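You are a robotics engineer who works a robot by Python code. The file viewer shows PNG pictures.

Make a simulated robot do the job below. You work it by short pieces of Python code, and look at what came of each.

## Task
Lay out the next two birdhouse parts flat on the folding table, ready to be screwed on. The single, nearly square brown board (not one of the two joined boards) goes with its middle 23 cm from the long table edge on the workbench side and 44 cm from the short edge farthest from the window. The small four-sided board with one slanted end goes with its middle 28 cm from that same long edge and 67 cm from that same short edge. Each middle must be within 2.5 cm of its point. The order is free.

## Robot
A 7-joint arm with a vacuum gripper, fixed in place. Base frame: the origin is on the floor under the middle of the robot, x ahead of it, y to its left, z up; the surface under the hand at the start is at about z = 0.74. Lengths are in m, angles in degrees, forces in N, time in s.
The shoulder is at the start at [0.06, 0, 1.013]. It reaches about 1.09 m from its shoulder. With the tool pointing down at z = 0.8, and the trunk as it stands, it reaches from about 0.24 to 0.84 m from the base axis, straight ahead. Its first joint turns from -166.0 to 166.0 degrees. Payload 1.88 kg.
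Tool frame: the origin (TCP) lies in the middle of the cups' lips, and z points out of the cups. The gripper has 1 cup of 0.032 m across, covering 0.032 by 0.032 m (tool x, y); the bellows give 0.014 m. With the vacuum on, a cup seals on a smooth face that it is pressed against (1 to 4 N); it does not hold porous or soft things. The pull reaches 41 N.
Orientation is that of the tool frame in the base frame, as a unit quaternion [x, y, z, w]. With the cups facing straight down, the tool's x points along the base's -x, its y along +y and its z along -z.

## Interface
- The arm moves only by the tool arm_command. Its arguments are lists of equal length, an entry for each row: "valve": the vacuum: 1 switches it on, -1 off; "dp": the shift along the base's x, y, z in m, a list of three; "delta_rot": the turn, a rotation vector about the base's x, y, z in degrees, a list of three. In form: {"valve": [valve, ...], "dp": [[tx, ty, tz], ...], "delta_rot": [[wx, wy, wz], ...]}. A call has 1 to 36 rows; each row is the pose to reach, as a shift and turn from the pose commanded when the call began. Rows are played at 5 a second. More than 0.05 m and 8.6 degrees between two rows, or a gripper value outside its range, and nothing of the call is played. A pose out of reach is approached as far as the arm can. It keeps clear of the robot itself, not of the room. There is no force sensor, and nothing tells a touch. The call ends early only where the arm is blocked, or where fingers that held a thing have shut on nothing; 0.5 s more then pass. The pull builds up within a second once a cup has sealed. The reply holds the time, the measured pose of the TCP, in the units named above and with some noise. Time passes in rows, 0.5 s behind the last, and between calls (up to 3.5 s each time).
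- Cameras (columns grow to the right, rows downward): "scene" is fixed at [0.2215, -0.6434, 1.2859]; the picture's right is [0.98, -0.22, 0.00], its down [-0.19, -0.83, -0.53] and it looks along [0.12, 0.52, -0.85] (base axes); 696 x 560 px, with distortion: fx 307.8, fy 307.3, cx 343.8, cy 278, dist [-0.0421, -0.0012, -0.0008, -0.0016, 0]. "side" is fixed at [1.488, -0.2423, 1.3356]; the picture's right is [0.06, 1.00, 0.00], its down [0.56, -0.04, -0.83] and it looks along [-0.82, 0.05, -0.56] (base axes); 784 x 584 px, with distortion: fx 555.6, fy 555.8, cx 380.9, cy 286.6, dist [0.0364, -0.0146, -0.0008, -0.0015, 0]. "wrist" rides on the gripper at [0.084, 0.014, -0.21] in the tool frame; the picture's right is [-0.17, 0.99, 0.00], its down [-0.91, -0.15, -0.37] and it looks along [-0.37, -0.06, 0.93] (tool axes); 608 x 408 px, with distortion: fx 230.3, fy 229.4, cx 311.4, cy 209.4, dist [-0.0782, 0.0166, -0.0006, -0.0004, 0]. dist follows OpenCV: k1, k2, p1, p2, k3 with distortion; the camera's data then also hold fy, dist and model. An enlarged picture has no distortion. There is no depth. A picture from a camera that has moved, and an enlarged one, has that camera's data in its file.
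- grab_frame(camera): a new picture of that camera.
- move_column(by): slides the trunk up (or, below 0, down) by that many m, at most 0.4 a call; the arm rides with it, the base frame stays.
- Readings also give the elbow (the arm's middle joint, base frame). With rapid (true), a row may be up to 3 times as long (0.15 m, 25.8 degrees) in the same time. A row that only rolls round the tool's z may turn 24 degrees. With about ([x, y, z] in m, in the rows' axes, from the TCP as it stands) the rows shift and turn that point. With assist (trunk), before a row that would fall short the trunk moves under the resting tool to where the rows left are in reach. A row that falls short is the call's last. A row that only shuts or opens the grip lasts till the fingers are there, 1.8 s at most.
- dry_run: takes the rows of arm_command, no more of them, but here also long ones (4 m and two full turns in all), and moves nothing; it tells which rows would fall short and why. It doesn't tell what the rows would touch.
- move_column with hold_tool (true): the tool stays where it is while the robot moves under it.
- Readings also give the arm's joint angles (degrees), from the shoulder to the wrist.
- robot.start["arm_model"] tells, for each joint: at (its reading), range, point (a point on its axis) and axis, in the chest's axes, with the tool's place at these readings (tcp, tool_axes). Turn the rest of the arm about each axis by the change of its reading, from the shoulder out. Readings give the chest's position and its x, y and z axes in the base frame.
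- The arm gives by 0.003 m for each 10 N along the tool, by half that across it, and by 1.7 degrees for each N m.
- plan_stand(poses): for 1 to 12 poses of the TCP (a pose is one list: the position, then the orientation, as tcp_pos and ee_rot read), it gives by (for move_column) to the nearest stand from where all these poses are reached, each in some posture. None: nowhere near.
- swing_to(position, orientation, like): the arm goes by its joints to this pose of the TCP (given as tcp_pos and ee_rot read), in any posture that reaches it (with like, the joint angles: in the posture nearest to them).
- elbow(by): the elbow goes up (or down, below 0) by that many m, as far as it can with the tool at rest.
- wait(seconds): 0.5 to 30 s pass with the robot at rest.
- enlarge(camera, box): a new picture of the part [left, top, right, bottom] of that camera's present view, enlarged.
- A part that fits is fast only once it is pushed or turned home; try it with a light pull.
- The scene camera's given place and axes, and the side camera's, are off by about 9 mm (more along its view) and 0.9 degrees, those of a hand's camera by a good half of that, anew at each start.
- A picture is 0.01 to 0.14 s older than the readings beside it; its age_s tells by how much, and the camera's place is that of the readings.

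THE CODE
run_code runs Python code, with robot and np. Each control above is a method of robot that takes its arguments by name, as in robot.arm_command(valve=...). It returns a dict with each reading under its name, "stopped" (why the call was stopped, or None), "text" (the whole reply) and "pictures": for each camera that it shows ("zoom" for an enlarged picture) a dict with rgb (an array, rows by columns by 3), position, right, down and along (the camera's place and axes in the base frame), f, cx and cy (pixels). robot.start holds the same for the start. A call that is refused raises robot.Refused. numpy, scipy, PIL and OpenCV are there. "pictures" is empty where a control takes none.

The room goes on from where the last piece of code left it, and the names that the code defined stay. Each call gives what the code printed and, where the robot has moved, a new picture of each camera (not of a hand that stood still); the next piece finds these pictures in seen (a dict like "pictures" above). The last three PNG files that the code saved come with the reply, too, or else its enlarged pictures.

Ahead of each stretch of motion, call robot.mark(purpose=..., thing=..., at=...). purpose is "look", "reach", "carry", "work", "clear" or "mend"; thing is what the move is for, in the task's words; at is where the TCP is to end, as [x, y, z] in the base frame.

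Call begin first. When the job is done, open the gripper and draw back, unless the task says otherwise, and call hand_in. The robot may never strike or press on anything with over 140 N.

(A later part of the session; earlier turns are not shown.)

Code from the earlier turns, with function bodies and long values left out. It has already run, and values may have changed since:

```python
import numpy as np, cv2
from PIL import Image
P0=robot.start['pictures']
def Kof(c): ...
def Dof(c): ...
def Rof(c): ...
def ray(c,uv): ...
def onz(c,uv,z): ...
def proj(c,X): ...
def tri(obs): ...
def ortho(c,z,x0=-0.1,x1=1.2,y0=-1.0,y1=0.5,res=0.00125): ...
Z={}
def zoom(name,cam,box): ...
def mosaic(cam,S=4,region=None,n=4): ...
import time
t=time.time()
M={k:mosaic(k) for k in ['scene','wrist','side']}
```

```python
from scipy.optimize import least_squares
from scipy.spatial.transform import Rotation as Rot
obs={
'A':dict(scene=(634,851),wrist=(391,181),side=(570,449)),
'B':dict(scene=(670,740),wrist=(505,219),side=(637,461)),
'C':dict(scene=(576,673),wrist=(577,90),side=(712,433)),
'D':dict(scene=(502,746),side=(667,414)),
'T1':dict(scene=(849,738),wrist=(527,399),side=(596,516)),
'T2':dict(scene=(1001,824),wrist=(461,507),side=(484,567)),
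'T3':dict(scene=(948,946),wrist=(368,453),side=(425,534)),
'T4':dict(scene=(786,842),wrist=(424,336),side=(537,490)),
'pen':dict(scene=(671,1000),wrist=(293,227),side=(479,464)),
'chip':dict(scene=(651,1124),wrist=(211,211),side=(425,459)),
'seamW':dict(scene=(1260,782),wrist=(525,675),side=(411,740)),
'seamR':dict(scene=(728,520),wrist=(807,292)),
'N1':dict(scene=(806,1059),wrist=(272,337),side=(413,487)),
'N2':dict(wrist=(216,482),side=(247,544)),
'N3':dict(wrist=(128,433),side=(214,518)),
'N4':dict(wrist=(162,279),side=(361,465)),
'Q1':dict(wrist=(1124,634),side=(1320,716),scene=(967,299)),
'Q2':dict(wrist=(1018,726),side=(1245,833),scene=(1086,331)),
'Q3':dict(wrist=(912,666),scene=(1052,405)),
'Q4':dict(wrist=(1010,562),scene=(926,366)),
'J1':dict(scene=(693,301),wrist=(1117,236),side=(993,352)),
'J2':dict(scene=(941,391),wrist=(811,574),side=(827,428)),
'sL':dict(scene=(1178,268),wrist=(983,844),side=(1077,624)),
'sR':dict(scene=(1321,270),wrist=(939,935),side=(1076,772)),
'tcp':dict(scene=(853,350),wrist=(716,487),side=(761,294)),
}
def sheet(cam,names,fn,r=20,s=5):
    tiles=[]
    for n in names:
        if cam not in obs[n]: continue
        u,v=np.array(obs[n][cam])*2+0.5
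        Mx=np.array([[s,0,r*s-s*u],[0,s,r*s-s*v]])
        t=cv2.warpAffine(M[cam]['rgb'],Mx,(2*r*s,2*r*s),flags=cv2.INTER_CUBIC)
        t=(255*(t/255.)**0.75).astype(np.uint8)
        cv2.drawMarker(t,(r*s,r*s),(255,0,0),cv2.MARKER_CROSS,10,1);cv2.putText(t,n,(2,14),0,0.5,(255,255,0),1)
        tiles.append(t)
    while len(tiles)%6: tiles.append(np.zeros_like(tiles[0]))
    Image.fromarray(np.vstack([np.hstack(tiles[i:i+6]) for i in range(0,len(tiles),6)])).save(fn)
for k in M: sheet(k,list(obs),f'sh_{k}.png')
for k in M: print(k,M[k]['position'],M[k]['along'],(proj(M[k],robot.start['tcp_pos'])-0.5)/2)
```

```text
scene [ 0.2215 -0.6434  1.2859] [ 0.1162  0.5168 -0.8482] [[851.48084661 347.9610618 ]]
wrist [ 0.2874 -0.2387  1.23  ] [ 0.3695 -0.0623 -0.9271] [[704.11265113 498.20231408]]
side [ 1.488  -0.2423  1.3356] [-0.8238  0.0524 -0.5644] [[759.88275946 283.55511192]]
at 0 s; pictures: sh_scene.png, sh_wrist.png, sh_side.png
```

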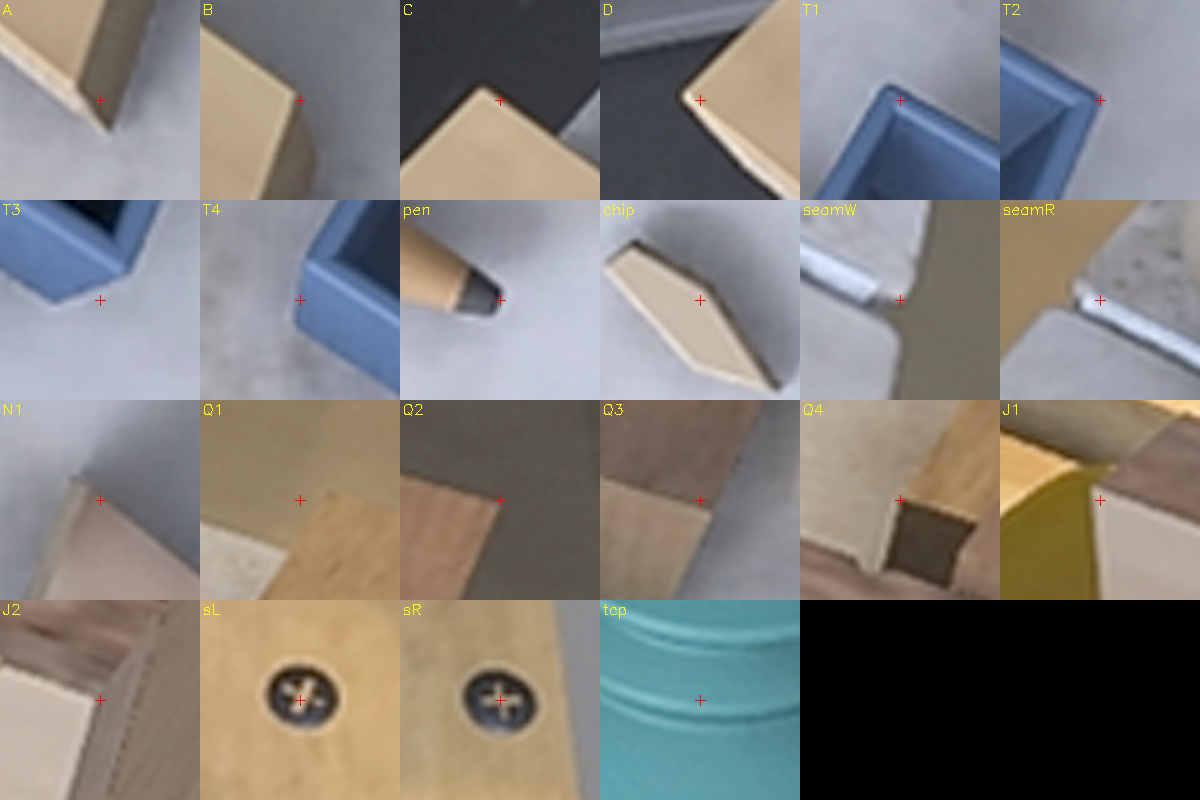

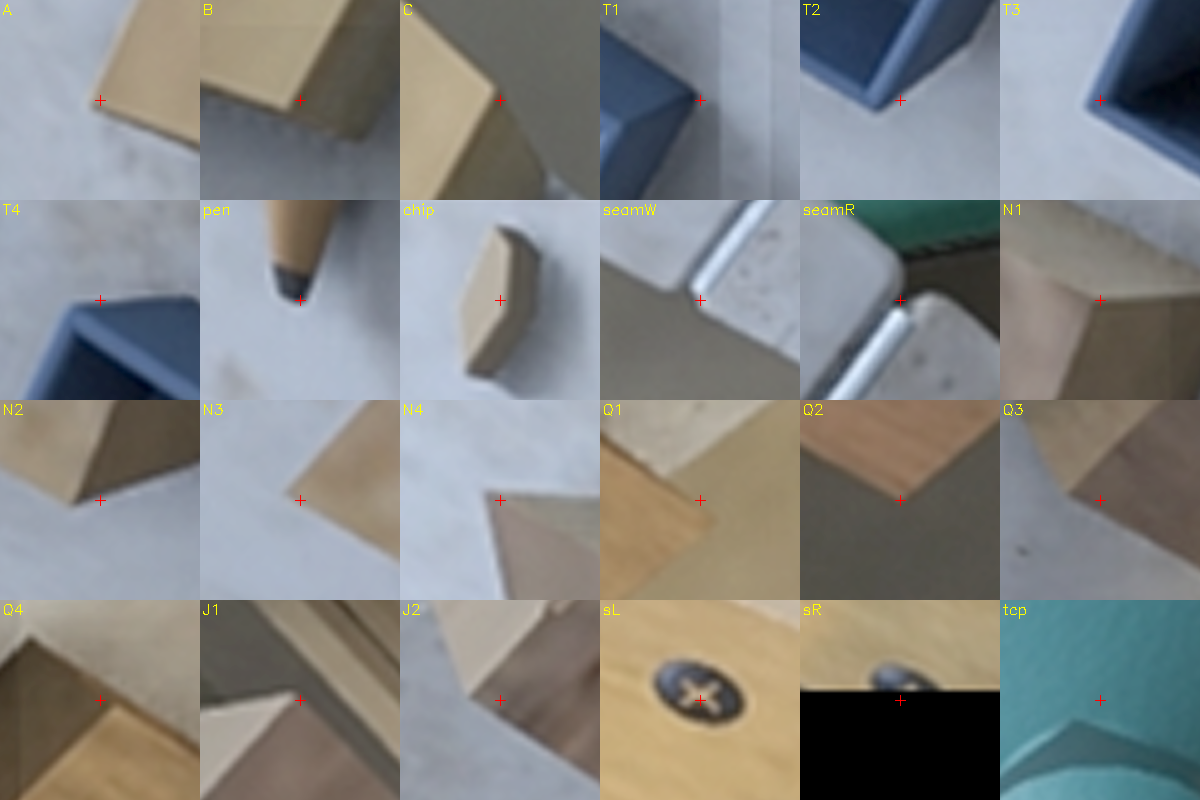

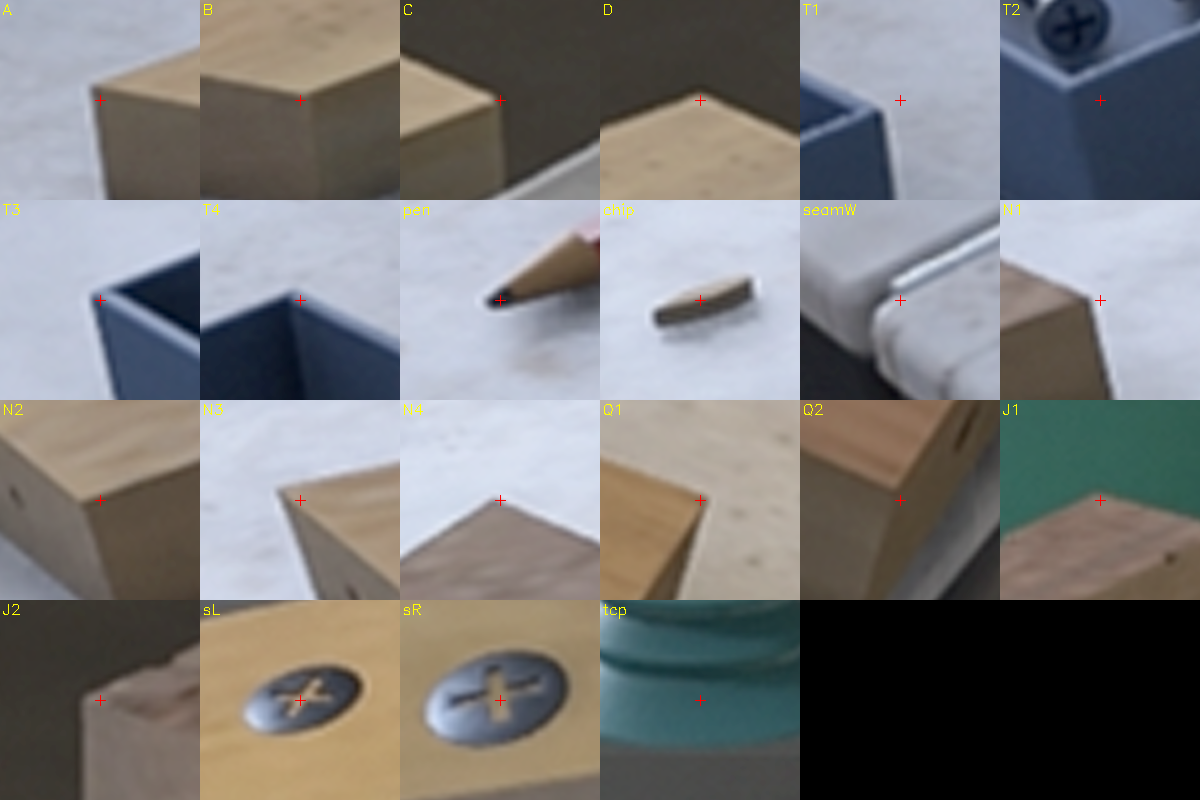

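```python
cor=dict(scene=dict(A=(-22,-12),B=(-3,-5),C=(-17,-14),D=(-20,-5),T1=(-12,-16),T2=(0,-3),T3=(31,-28),T4=(2,-38),pen=(0,3),seamW=(-7,8),seamR=(-30,-2),N1=(-15,3),Q1=(28,-10),Q2=(1,1),Q3=(12,13),Q4=(0,-2),J1=(-8,-15),J2=(-3,1),sL=(2,-3),sR=(0,2),chip=(-12,15)),
wrist=dict(A=(-10,6),B=(-10,10),C=(-3,-8),T1=(-77,22),T2=(-23,12),T3=(-13,6),T4=(-30,6),pen=(-7,1),seamW=(-15,-7),seamR=(12,-15),N1=(-7,0),N2=(-27,5),N3=(-15,-6),N4=(-13,-8),Q1=(18,19),Q2=(2,0),Q3=(-32,-7),Q4=(15,5),J1=(-2,-8),J2=(-30,-3),sL=(0,-7),sR=(7,-12),chip=(-15,0)),
side=dict(A=(-9,-11),B=(8,-4),C=(-1,-1),D=(0,-8),T1=(-20,10),T2=(-32,-14),T3=(-8,-4),T4=(-5,-12),pen=(-13,3),seamW=(-25,5),N1=(-12,-2),N2=(-18,1),N3=(-22,-9),N4=(-1,-4),Q1=(4,-3),Q2=(-5,-9),J1=(-2,-8),J2=(-17,-2),sL=(3,-3),sR=(-3,-4),chip=(2,-6)))
for k in cor:
    for n,d in cor[k].items(): obs[n][k]=tuple(np.array(obs[n][k])+np.array(d)/10)
tiles=[]
for k in M:
    u,v=np.array(obs['tcp'][k])*2+0.5; r=80;s=3
    t=cv2.warpAffine(M[k]['rgb'],np.array([[s,0,r*s-s*u],[0,s,r*s-s*v]]),(2*r*s,2*r*s),flags=cv2.INTER_CUBIC)
    a=np.linspace(0,2*np.pi,40); tcp=np.array(robot.start['tcp_pos'])
    pts=proj(M[k],tcp+0.016*np.c_[np.cos(a),np.sin(a),0*a])-proj(M[k],tcp)
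    for p in pts: cv2.circle(t,tuple((p*s+r*s).round().astype(int)),1,(255,0,0),-1)
    tiles.append(t)
Image.fromarray(np.hstack(tiles)).save('cup.png')
```

```text
at 0 s; pictures: cup.png
```

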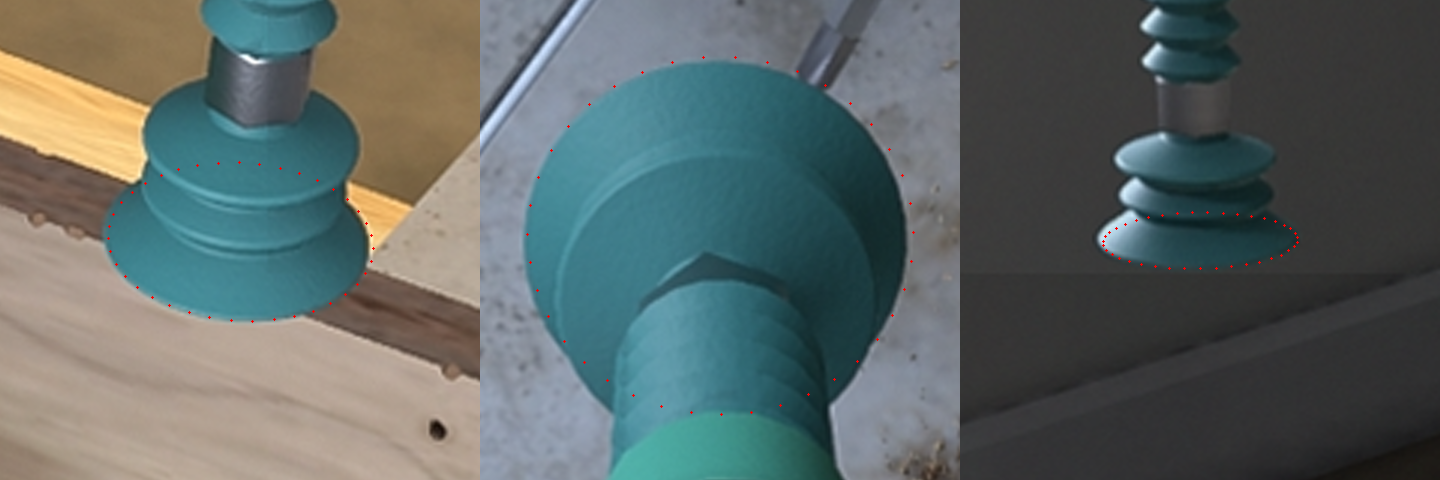

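```python
obs['tcp']=dict(scene=(853-.6,350),wrist=(716-.7,487.3),side=(760.5,294))
known={'tcp':np.array(robot.start['tcp_pos'])}
cams=['scene','wrist','side']
def adj(c,p):
    R=Rot.from_rotvec(p[3:]).as_matrix(); d=dict(c)
    d['position']=np.array(c['position'])+p[:3]
    for a in ['right','down','along']: d[a]=R@np.array(c[a])
    return d
groups=[['A','B','C','D'],['T1','T2','T3','T4'],['N1','N2','N3','N4'],['Q1','Q2','Q3','Q4'],['seamW','seamR'],['J1','J2'],['sL','sR']]
def BA():
    names=list(obs)
    X0=np.array([tri([(M[k],np.array(uv)*2+.5) for k,uv in obs[n].items()])[0] if len(obs[n])>1 else known[n] for n in names])
    def res(x):
        C={k:adj(M[k],x[6*i:6*i+6]) for i,k in enumerate(cams)}
        X=dict(zip(names,x[18:].reshape(-1,3)));r=[]
        for n in names:
            for k,uv in obs[n].items(): r+=list((proj(C[k],X[n])[0]-(np.array(uv)*2+.5))/(3 if n.startswith('seam') or n=='chip' else 1.0))
        for i,k in enumerate(cams):
            s=0.55 if k=='wrist' else 1
            r+=list(x[6*i:6*i+3]/(0.008*s))+list(x[6*i+3:6*i+6]/np.radians(0.7*s))
        for n in known: r+=list((X[n]-known[n])/0.0015)
        for g in groups:
            z=np.array([X[n][2] for n in g]); r+=list((z-z.mean())/0.0004)
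        r.append((X['seamW'][2]-0.739)/0.005)
        return np.array(r)
    s=least_squares(res,np.r_[np.zeros(18),X0.ravel()],loss='soft_l1',f_scale=2,x_scale=0.01)
    print('cost',s.cost,'max',np.abs(s.fun).max())
    CP={k:s.x[6*i:6*i+6] for i,k in enumerate(cams)}
    for k in cams: print(k,np.round(CP[k][:3]*1000,1),np.round(np.degrees(CP[k][3:]),2))
    return CP,dict(zip(names,s.x[18:].reshape(-1,3)))
CP,X=BA()
C={k:adj(M[k],CP[k]) for k in cams}
for n in X: print(n,X[n].round(4))
for g in groups[:4]: print(g,[round(np.linalg.norm(X[g[i]]-X[g[(i+1)%4]]),4) for i in range(4)])
```

```text
cost 13.755743698971827 max 1.896832870751181
scene [-8.2 -2.5  2.4] [-0.13 -0.9  -0.23]
wrist [ 2.7 -3.2  7.3] [-0.73  0.21  0.4 ]
side [-7.3 -3.9  2.8] [ 0.17  0.2  -0.16]
A [ 0.1384 -0.5046  0.7576]
B [ 0.183  -0.4139  0.7576]
C [ 0.1024 -0.324   0.7578]
D [ 0.0321 -0.3867  0.7579]
T1 [ 0.3426 -0.4484  0.7617]
T2 [ 0.4474 -0.5531  0.7618]
T3 [ 0.371  -0.6296  0.7617]
T4 [ 0.266  -0.5247  0.7618]
pen [ 0.1535 -0.6184  0.7445]
chip [ 0.1284 -0.6896  0.7437]
seamW [ 0.7089 -0.5669  0.7387]
seamR [ 0.2852 -0.1425  0.7387]
N1 [ 0.2424 -0.6759  0.7575]
N2 [ 0.3763 -0.8196  0.7576]
N3 [ 0.3084 -0.8815  0.7576]
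N4 [ 0.1763 -0.754   0.7579]
Q1 [0.746  0.2186 0.756 ]
Q2 [0.8834 0.1002 0.756 ]
Q3 [ 0.7535 -0.0496  0.756 ]
Q4 [0.6163 0.0686 0.756 ]
J1 [0.286  0.0023 0.9235]
J2 [ 0.4895 -0.1947  0.9233]
sL [ 0.8419 -0.0385  0.9219]
sR [ 0.9997 -0.0782  0.923 ]
tcp [ 0.3724 -0.2516  1.0162]
['A', 'B', 'C', 'D'] [np.float64(0.1011), np.float64(0.1208), np.float64(0.0942), np.float64(0.1587)]
['T1', 'T2', 'T3', 'T4'] [np.float64(0.1482), np.float64(0.1081), np.float64(0.1484), np.float64(0.1081)]
['N1', 'N2', 'N3', 'N4'] [np.float64(0.1964), np.float64(0.0919), np.float64(0.1835), np.float64(0.1022)]
['Q1', 'Q2', 'Q3', 'Q4'] [np.float64(0.1814), np.float64(0.1982), np.float64(0.1812), np.float64(0.1983)]
at 0 s; pictures: none, as the robot has not moved
```

```python
ctr=(X['seamW']+X['seamR'])/2
ev=(X['seamR']-X['seamW']);ev[2]=0;ev/=np.linalg.norm(ev)   # from workbench edge inward
eu=np.array([ev[1],-ev[0],0])   # toward far-from-window end
print(ctr,eu,ev)
def T(u,v,z=0.74): 
    p=ctr+u*eu+v*ev; p=p.copy(); p[2]=z; return p
def UV(p): 
    d=np.array(p)[...,:2]-ctr[:2]; return np.stack([d@eu[:2],d@ev[:2]],-1)
def orthoT(c,z,u0=-0.7,u1=0.7,v0=-0.38,v1=0.38,res=0.001,grid=0.1):
    us=np.arange(u0,u1,res);vs=np.arange(v1,v0,-res);U,V=np.meshgrid(us,vs)
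    Pw=ctr+U.reshape(-1,1)*eu+V.reshape(-1,1)*ev;Pw[:,2]=z
    uv=proj(c,Pw).astype(np.float32)
    im=cv2.remap(c['rgb'],uv[:,0].reshape(U.shape),uv[:,1].reshape(U.shape),cv2.INTER_CUBIC).copy()
    if grid:
        for u in np.arange(np.ceil(u0/grid)*grid,u1,grid):
            for v in np.arange(np.ceil(v0/grid)*grid,v1,grid):
                cv2.drawMarker(im,(int(round((u-u0)/res)),int(round((v1-v)/res))),(255,255,0),cv2.MARKER_CROSS,9,1)
    return im
for k in cams: Image.fromarray(orthoT(C[k],0.739)).save(f't_{k}.png')
```

```text
[ 0.49705962 -0.35473077  0.73868886] [0.70773535 0.70647765 0.        ] [-0.70647765  0.70773535  0.        ]
at 0 s; pictures: t_scene.png, t_wrist.png, t_side.png
```

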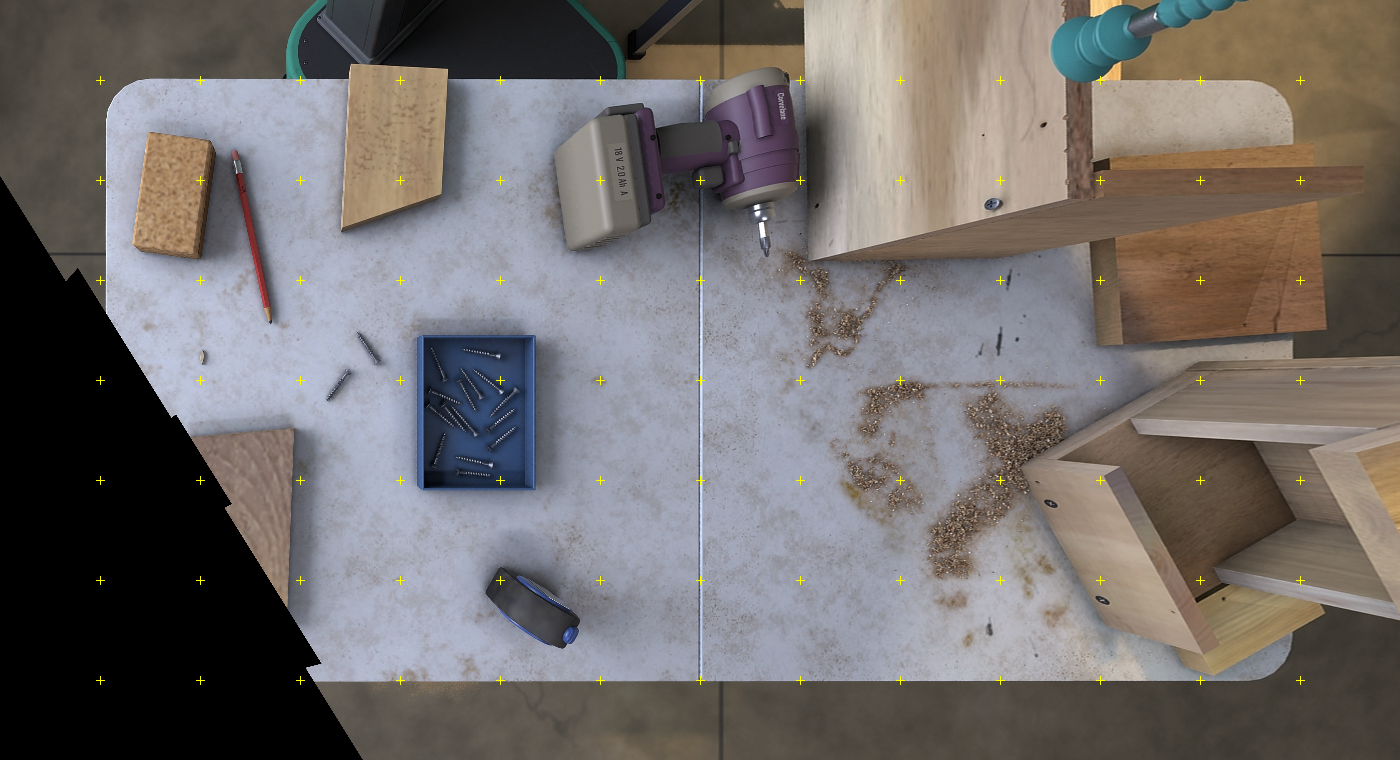

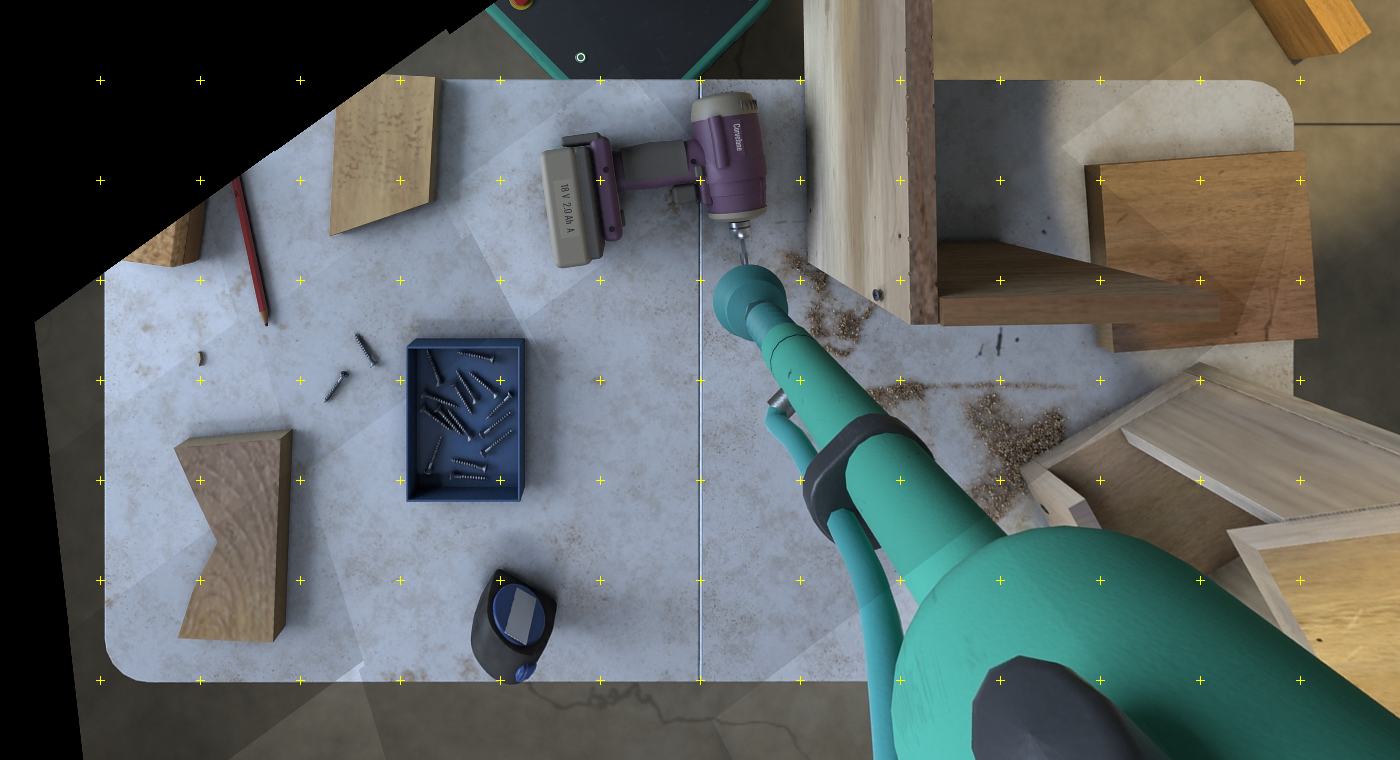

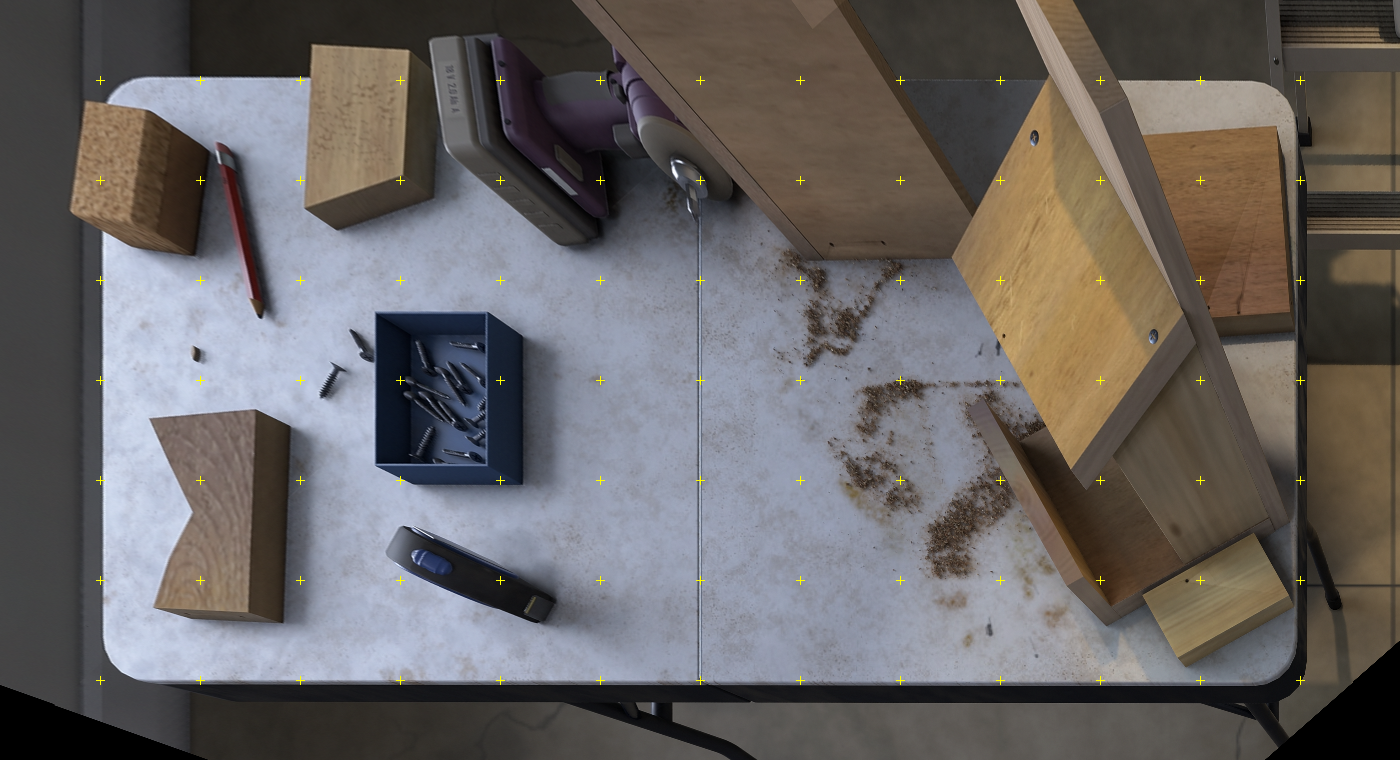

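```python
def centroid(P):
    P=np.array(P)[:,:2];Q=np.roll(P,-1,0);cr=P[:,0]*Q[:,1]-Q[:,0]*P[:,1]
    return ((P+Q)*cr[:,None]).sum(0)/(3*cr.sum())
cS=centroid([X[n] for n in 'ABCD']); cQ=centroid([X[f'Q{i}'] for i in (1,2,3,4)])
print(cS,cQ,T(0.155,-0.072),T(-0.075,-0.022))
from scipy.interpolate import BSpline
def path(ctrl,vmax=0.04,ramp=3,ramp_end=None):
    ctrl=np.array(ctrl,float);k=min(2,len(ctrl)-1);n=len(ctrl)
    kn=np.r_[np.zeros(k),np.linspace(0,1,n-k+1),np.ones(k)]
    Pp=BSpline(kn,ctrl,k)(np.linspace(0,1,2000))
    s=np.r_[0,np.cumsum(np.linalg.norm(np.diff(Pp,axis=0),axis=1))];L=s[-1]
    re=ramp_end or ramp
    for N in range(2,200):
        i=np.arange(N)+0.5
        w=np.minimum(np.sin(np.minimum(i/ramp,1)*np.pi/2),np.sin(np.minimum((N-i)/re,1)*np.pi/2))
        if w.sum()*vmax>=L: break
    ss=np.cumsum(w)/w.sum()*L
    return np.stack([np.interp(ss,s,Pp[:,j]) for j in range(3)],1)
cmd=np.array(robot.start['tcp_pos'],float)
def rows(Pp,valve):
    v=[valve]*len(Pp) if np.isscalar(valve) else list(valve)
    return dict(valve=v,dp=(np.array(Pp)-cmd).round(5).tolist(),delta_rot=[[0,0,0]]*len(Pp))
def go(Pp,valve):
    global cmd,last
    last=robot.arm_command(**rows(Pp,valve)); print(last['stopped']);print(last['text'])
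    cmd=np.array(Pp[-1],float); return last
P1=path([cmd,[cS[0],cS[1],0.95],[cS[0],cS[1],0.79]],vmax=0.045)
print(P1.round(3))
print(robot.dry_run(**rows(P1,-1))['text'])
print(robot.dry_run(**rows([[*cS,0.75],[*cS,0.87],T(-0.075,-0.022,0.85),T(-0.075,-0.022,0.75),T(-0.075,-0.022,0.99),[*cQ,0.99],[*cQ,0.75],[*cQ,1.0],T(0.155,-0.072,1.0),T(0.155,-0.072,0.75)],-1))['text'])
```

```text
[ 0.11266669 -0.40900147] [0.74979296 0.08447988] [ 0.65762499 -0.29618368  0.74      ] [ 0.45952198 -0.42328677  0.74      ]
[[ 0.363 -0.258  1.015]
 [ 0.339 -0.272  1.008]
 [ 0.306 -0.292  0.997]
 [ 0.272 -0.313  0.984]
 [ 0.239 -0.332  0.968]
 [ 0.208 -0.352  0.95 ]
 [ 0.178 -0.37   0.927]
 [ 0.151 -0.386  0.9  ]
 [ 0.13  -0.399  0.867]
 [ 0.117 -0.406  0.83 ]
 [ 0.113 -0.409  0.801]
 [ 0.113 -0.409  0.79 ]]
every row is in reach
every row is in reach
at 0 s; pictures: scene, wrist, side
```

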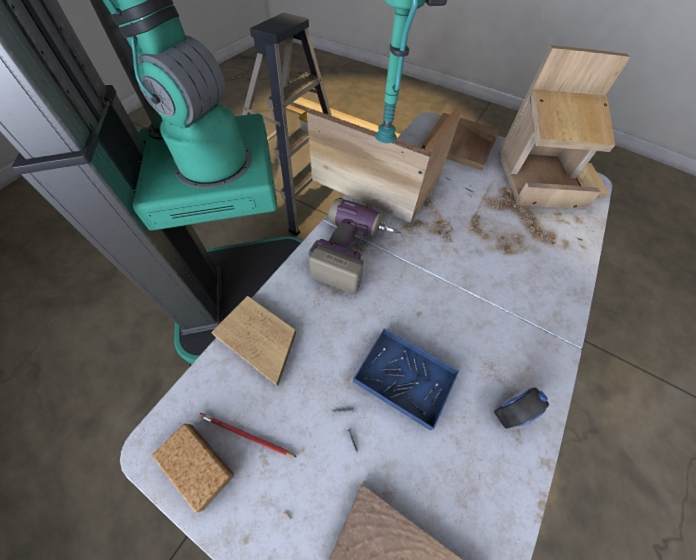

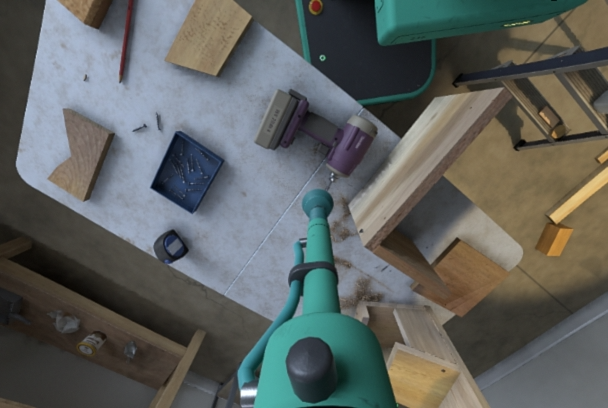

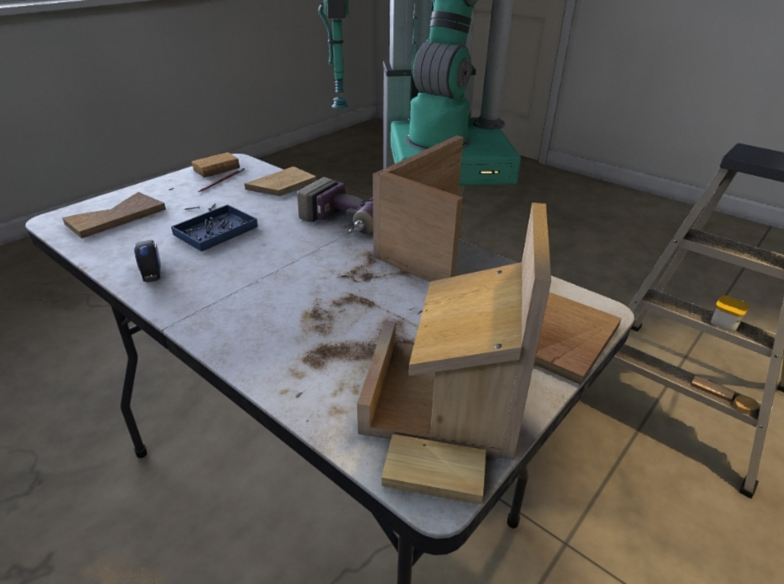

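```python
robot.mark(purpose="reach",thing="small four-sided board with one slanted end",at=[float(cS[0]),float(cS[1]),0.752])
r=go(P1,-1)
def zoom_at(name,cam,Pw,half,cams_now=None):
    c=robot.grab_frame(camera=cam)['pictures'][cam]
    H,W=c['rgb'].shape[:2]
    u,v=proj(adj(c,CP[cam]),Pw)[0]; hw=half; hh=half*H/W
    u=np.clip(u,hw,W-hw);v=np.clip(v,hh,H-hh)
    z=robot.enlarge(camera=cam,box=[int(u-hw),int(v-hh),int(u+hw),int(v+hh)])['pictures']['zoom']
    Z[name]=z; z['cam']=cam; return z
def draw(name,pts=None,circ=None,polys=()):
    z=Z[name];c=adj(z,CP[z['cam']]);im=z['rgb'].copy()
    if circ is not None:
        a=np.linspace(0,2*np.pi,30)
        for p in proj(c,np.array(circ)+0.016*np.c_[np.cos(a),np.sin(a),0*a]): cv2.circle(im,tuple(p.round().astype(int)),1,(255,0,0),-1)
    if pts is not None:
        for p in proj(c,pts): cv2.drawMarker(im,tuple(p.round().astype(int)),(255,0,0),cv2.MARKER_CROSS,9,1)
    Image.fromarray(im).save(name+'.png')
tcp1=np.array(r['tcp_pos'])
for k,h in [('scene',60),('side',66),('wrist',110)]:
    zoom_at('a_'+k,k,tcp1-[0,0,0.015],h); draw('a_'+k,[X[n] for n in 'ABCD'],tcp1)
    print(k,proj(adj(Z['a_'+k],CP[k]),[X[n] for n in 'ABCD']+[tcp1]).round(1).tolist())
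```

```text
None
time: 2.9
tcp_pos: [0.1105, -0.4088, 0.7913]
ee_rot: [0.0, 1.0, 0.001, 0.0]
joint angles: [82.9, -6.4, 41.1, 102.6, -13.0, 49.8, -96.0]
elbow: [0.0749, -0.1205, 1.3497]
joints allow a turn about the tool's z of: [270.0, -70.0]
trunk travel left (down, up): [-0.456, 0.134]
chest position: [0.0005, 0.0009, 1.0129]
chest axes: [[1.0, 0.0, 0.0004], [0.0, 1.0, 0.0002], [-0.0004, -0.0002, 1.0]]
scene [[490.5, 586.4], [598.4, 271.8], [327.0, 79.4], [115.3, 289.6], [343.9, 261.8]]
side [[165.5, 366.3], [370.2, 404.6], [591.7, 322.6], [458.3, 264.6], [388.6, 261.7]]
wrist [[104.3, 281.3], [316.6, 339.2], [504.4, 143.9], [329.8, -11.5], [303.6, 220.5]]
at 3 s; pictures: scene, wrist, side, a_scene.png, a_side.png, a_wrist.png
```

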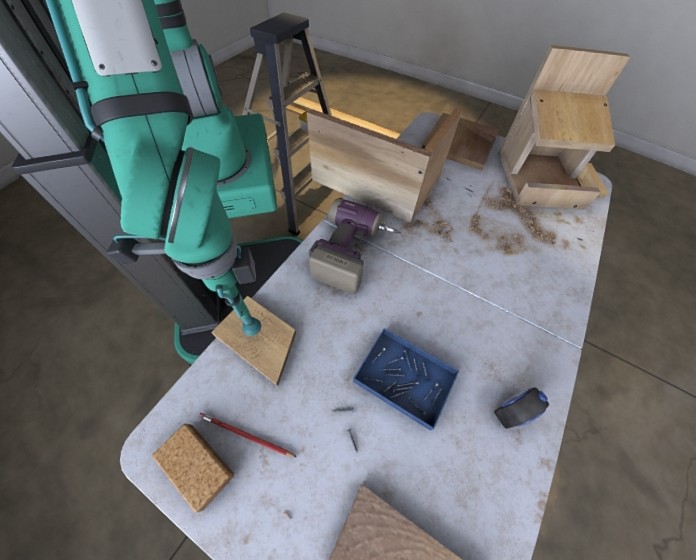

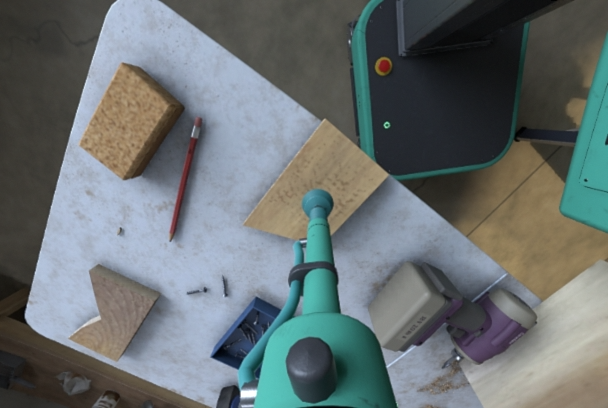

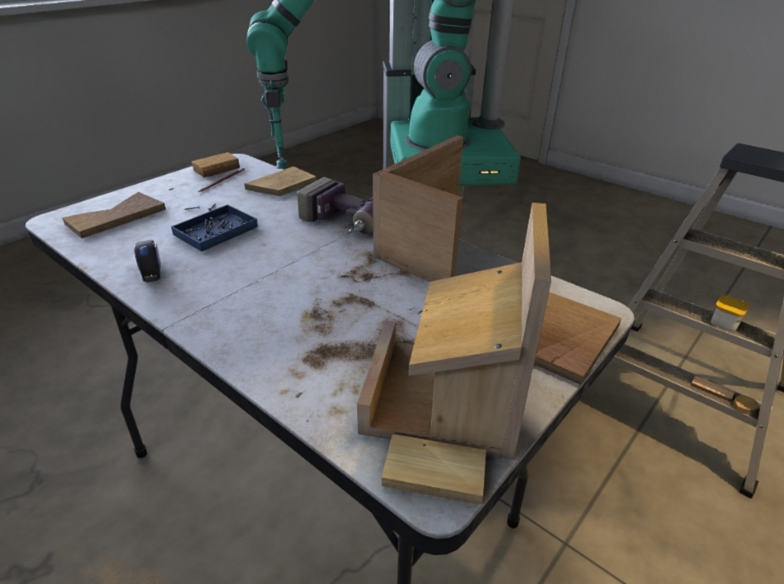

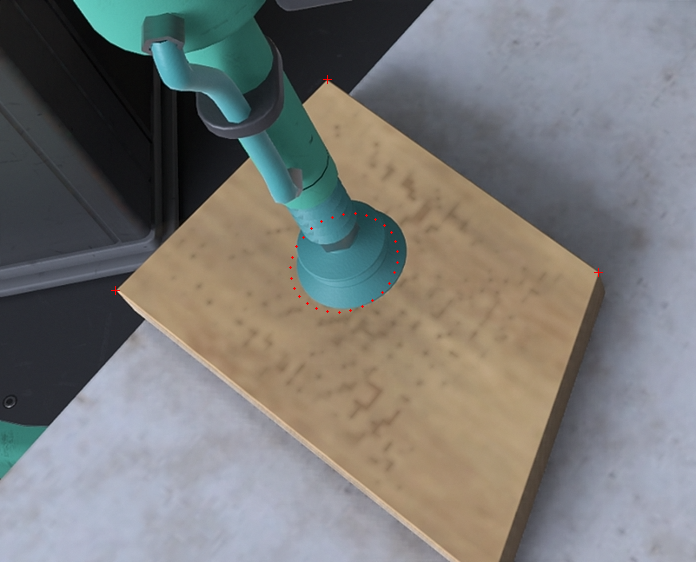

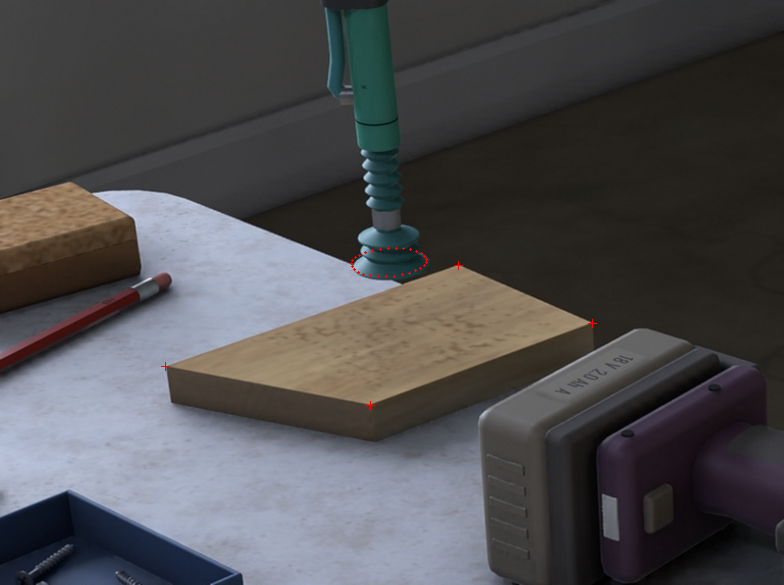

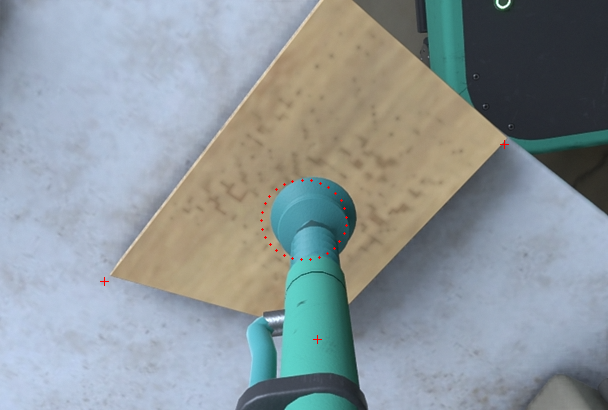

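```python
print(tri([(adj(Z['a_scene'],CP['scene']),(352,255)),(adj(Z['a_side'],CP['side']),(390,267))]),cmd,tcp1)
print(Z['a_wrist']['position']-cmd, Z['a_wrist']['along'])
def toM(name,uv):
    z=Z[name];m=M[z['cam']]
    return tuple(((np.array(uv)-[z['cx'],z['cy']])*m['f']/z['f']+[m['cx'],m['cy']]-0.5)/2)
obs['tcp1']=dict(scene=toM('a_scene',(352,255)),side=toM('a_side',(390,267)));known['tcp1']=(tcp1+cmd)/2
CP,X=BA();C={k:adj(M[k],CP[k]) for k in cams}
for n in ['A','B','C','D','Q1','Q2','Q3','Q4','seamW','seamR','tcp','tcp1']: print(n,X[n].round(4))
print(np.linalg.norm(X['seamW']-X['seamR']),centroid([X[n] for n in 'ABCD']))
```

```text
(array([ 0.11316051, -0.40750632,  0.7904542 ]), [array([1.2, 2.2]), array([ 1.3, -1.1])]) [ 0.11266669 -0.40900147  0.79      ] [ 0.1105 -0.4088  0.7913]
[-0.08666669  0.01620147  0.2114    ] [ 0.3702 -0.0603 -0.927 ]
cost 15.67328275697363 max 1.9704469838456022
scene [-8.6 -4.   3.4] [-0.14 -0.88 -0.19]
wrist [ 2.2 -3.6  8.1] [-0.76  0.24  0.44]
side [-4.8 -3.5  3.2] [ 0.14  0.24 -0.12]
A [ 0.1375 -0.506   0.7575]
B [ 0.1821 -0.415   0.7574]
C [ 0.1013 -0.3249  0.7576]
D [ 0.0309 -0.3879  0.7577]
Q1 [0.7461 0.2195 0.7552]
Q2 [0.8839 0.1008 0.7552]
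Q3 [ 0.7539 -0.0493  0.7552]
Q4 [0.6162 0.0691 0.7553]
seamW [ 0.7093 -0.568   0.7382]
seamR [ 0.2844 -0.1429  0.7383]
tcp [ 0.372  -0.2521  1.0163]
tcp1 [ 0.112  -0.4084  0.7904]
0.6010492853362418 [ 0.11161917 -0.41014789]
at 3 s; pictures: none, as the robot has not moved
```

```python
cS=centroid([X[n] for n in 'ABCD']); cQ=centroid([X[f'Q{i}'] for i in (1,2,3,4)])
ctr=(X['seamW']+X['seamR'])/2
ev=(X['seamR']-X['seamW']);ev[2]=0;ev/=np.linalg.norm(ev);eu=np.array([ev[1],-ev[0],0])
Pp=np.array([[*cS,z] for z in (0.780,0.767,0.758,0.753,0.7515)])
r=go(Pp,[-1,-1,1,1,1])
for k,h in [('scene',70),('side',66),('wrist',130)]:
    zoom_at('b_'+k,k,cmd,h); draw('b_'+k,[X[n] for n in 'ABCD'],cmd)
```

```text
None
time: 4.3
tcp_pos: [0.1125, -0.4096, 0.7562]
ee_rot: [0.0, 1.0, -0.001, 0.001]
joint angles: [82.8, -3.7, 43.7, 101.6, -11.6, 44.7, -94.5]
elbow: [0.0793, -0.144, 1.3406]
joints allow a turn about the tool's z of: [270.0, -70.0]
trunk travel left (down, up): [-0.456, 0.134]
chest position: [-0.0002, 0.0006, 1.0119]
chest axes: [[1.0, 0.0, 0.0006], [0.0, 1.0, -0.001], [-0.0006, 0.001, 1.0]]
at 4 s; pictures: scene, wrist, side, b_scene.png, b_side.png, b_wrist.png
```

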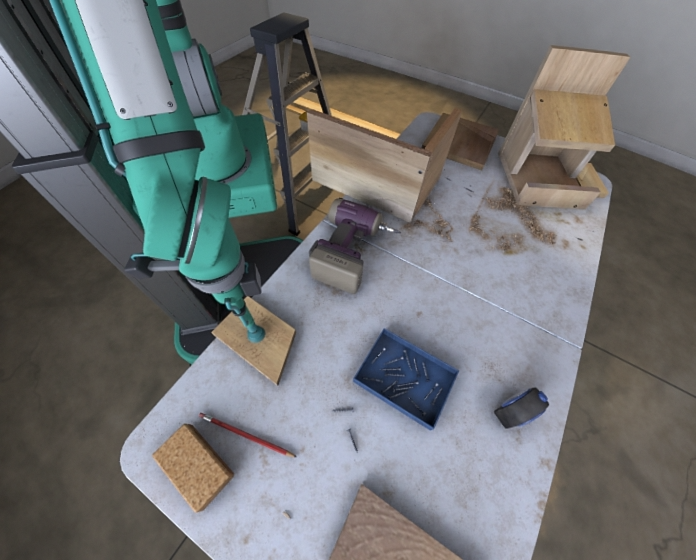

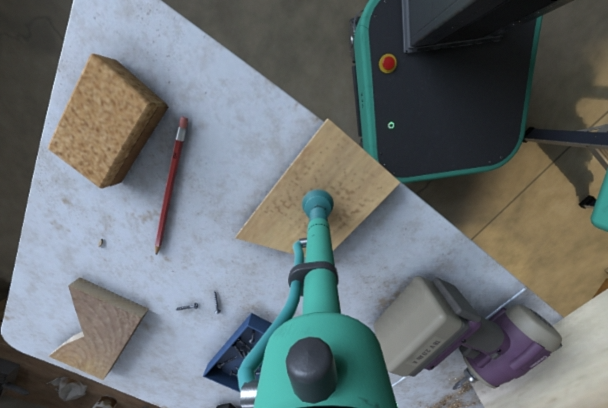

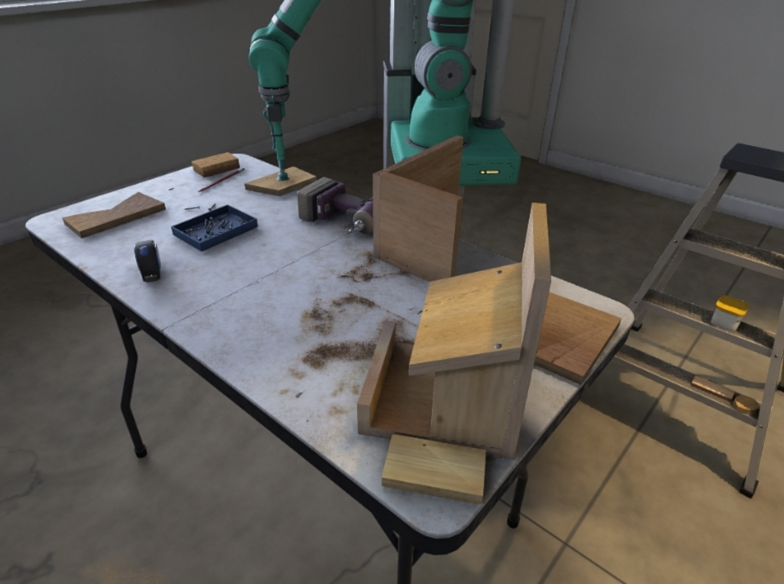

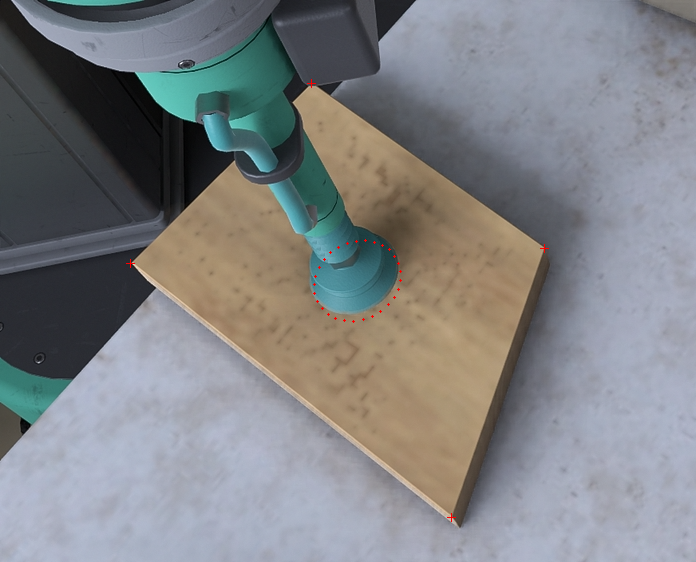

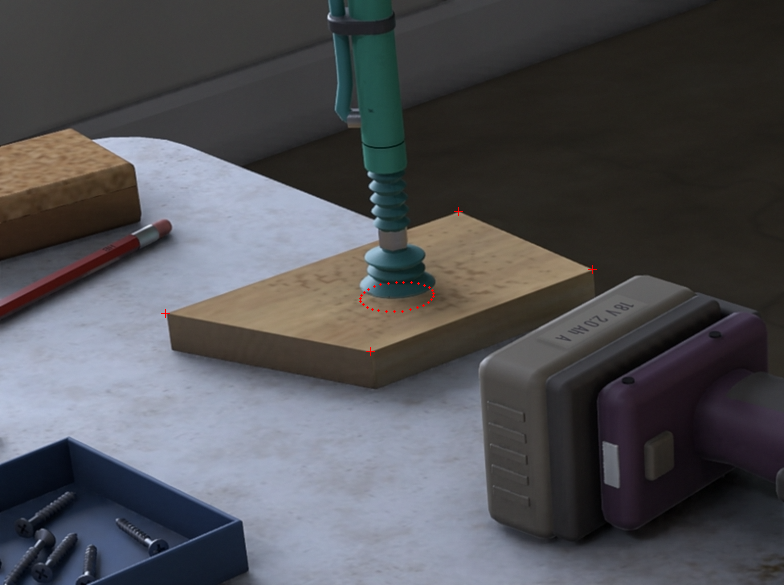

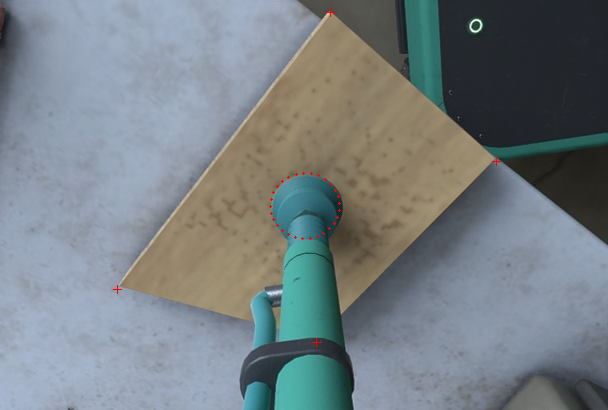

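```python
def triM(**o): return tri([(C[k],np.array(uv)*2+.5) for k,uv in o.items()])
b=triM(scene=(754,600),wrist=(625,318),side=(712,448));print('battery top',b,UV(b[0]))
tS=T(-0.075,-0.022+0.003,0.757); print(tS,UV(cmd))
robot.mark(purpose="carry",thing="small four-sided board with one slanted end",at=tS.tolist())
Pp=np.array([[*cS,0.756],[*cS,0.770],[cS[0]+0.001,cS[1]-0.001,0.795],[cS[0]+0.006,cS[1]-0.003,0.815],[cS[0]+0.010,cS[1]-0.004,0.823]])
r=go(Pp,1)
zoom_at('c_side','side',cmd,80); draw('c_side')
```

```text
battery top (array([ 0.28209166, -0.31571094,  0.81409799]), [array([-2.3, -2.8]), array([-2.4,  1.4]), array([-0.4,  1.8])]) [-0.12378168  0.17996834]
[ 0.45725578 -0.42194459  0.757     ] [-0.31111188  0.23369549]
None
time: 6.5
tcp_pos: [0.1222, -0.414, 0.8228]
ee_rot: [0.0, 1.0, 0.001, 0.0]
joint angles: [81.5, -7.0, 38.0, 101.8, -14.6, 55.2, -96.2]
elbow: [0.0762, -0.1098, 1.3582]
joints allow a turn about the tool's z of: [270.0, -70.0]
trunk travel left (down, up): [-0.456, 0.134]
chest position: [-0.0001, 0.0009, 1.0132]
chest axes: [[1.0, 0.0, 0.0006], [0.0, 1.0, -0.0005], [-0.0006, 0.0005, 1.0]]
at 7 s; pictures: scene, wrist, side, c_side.png
```

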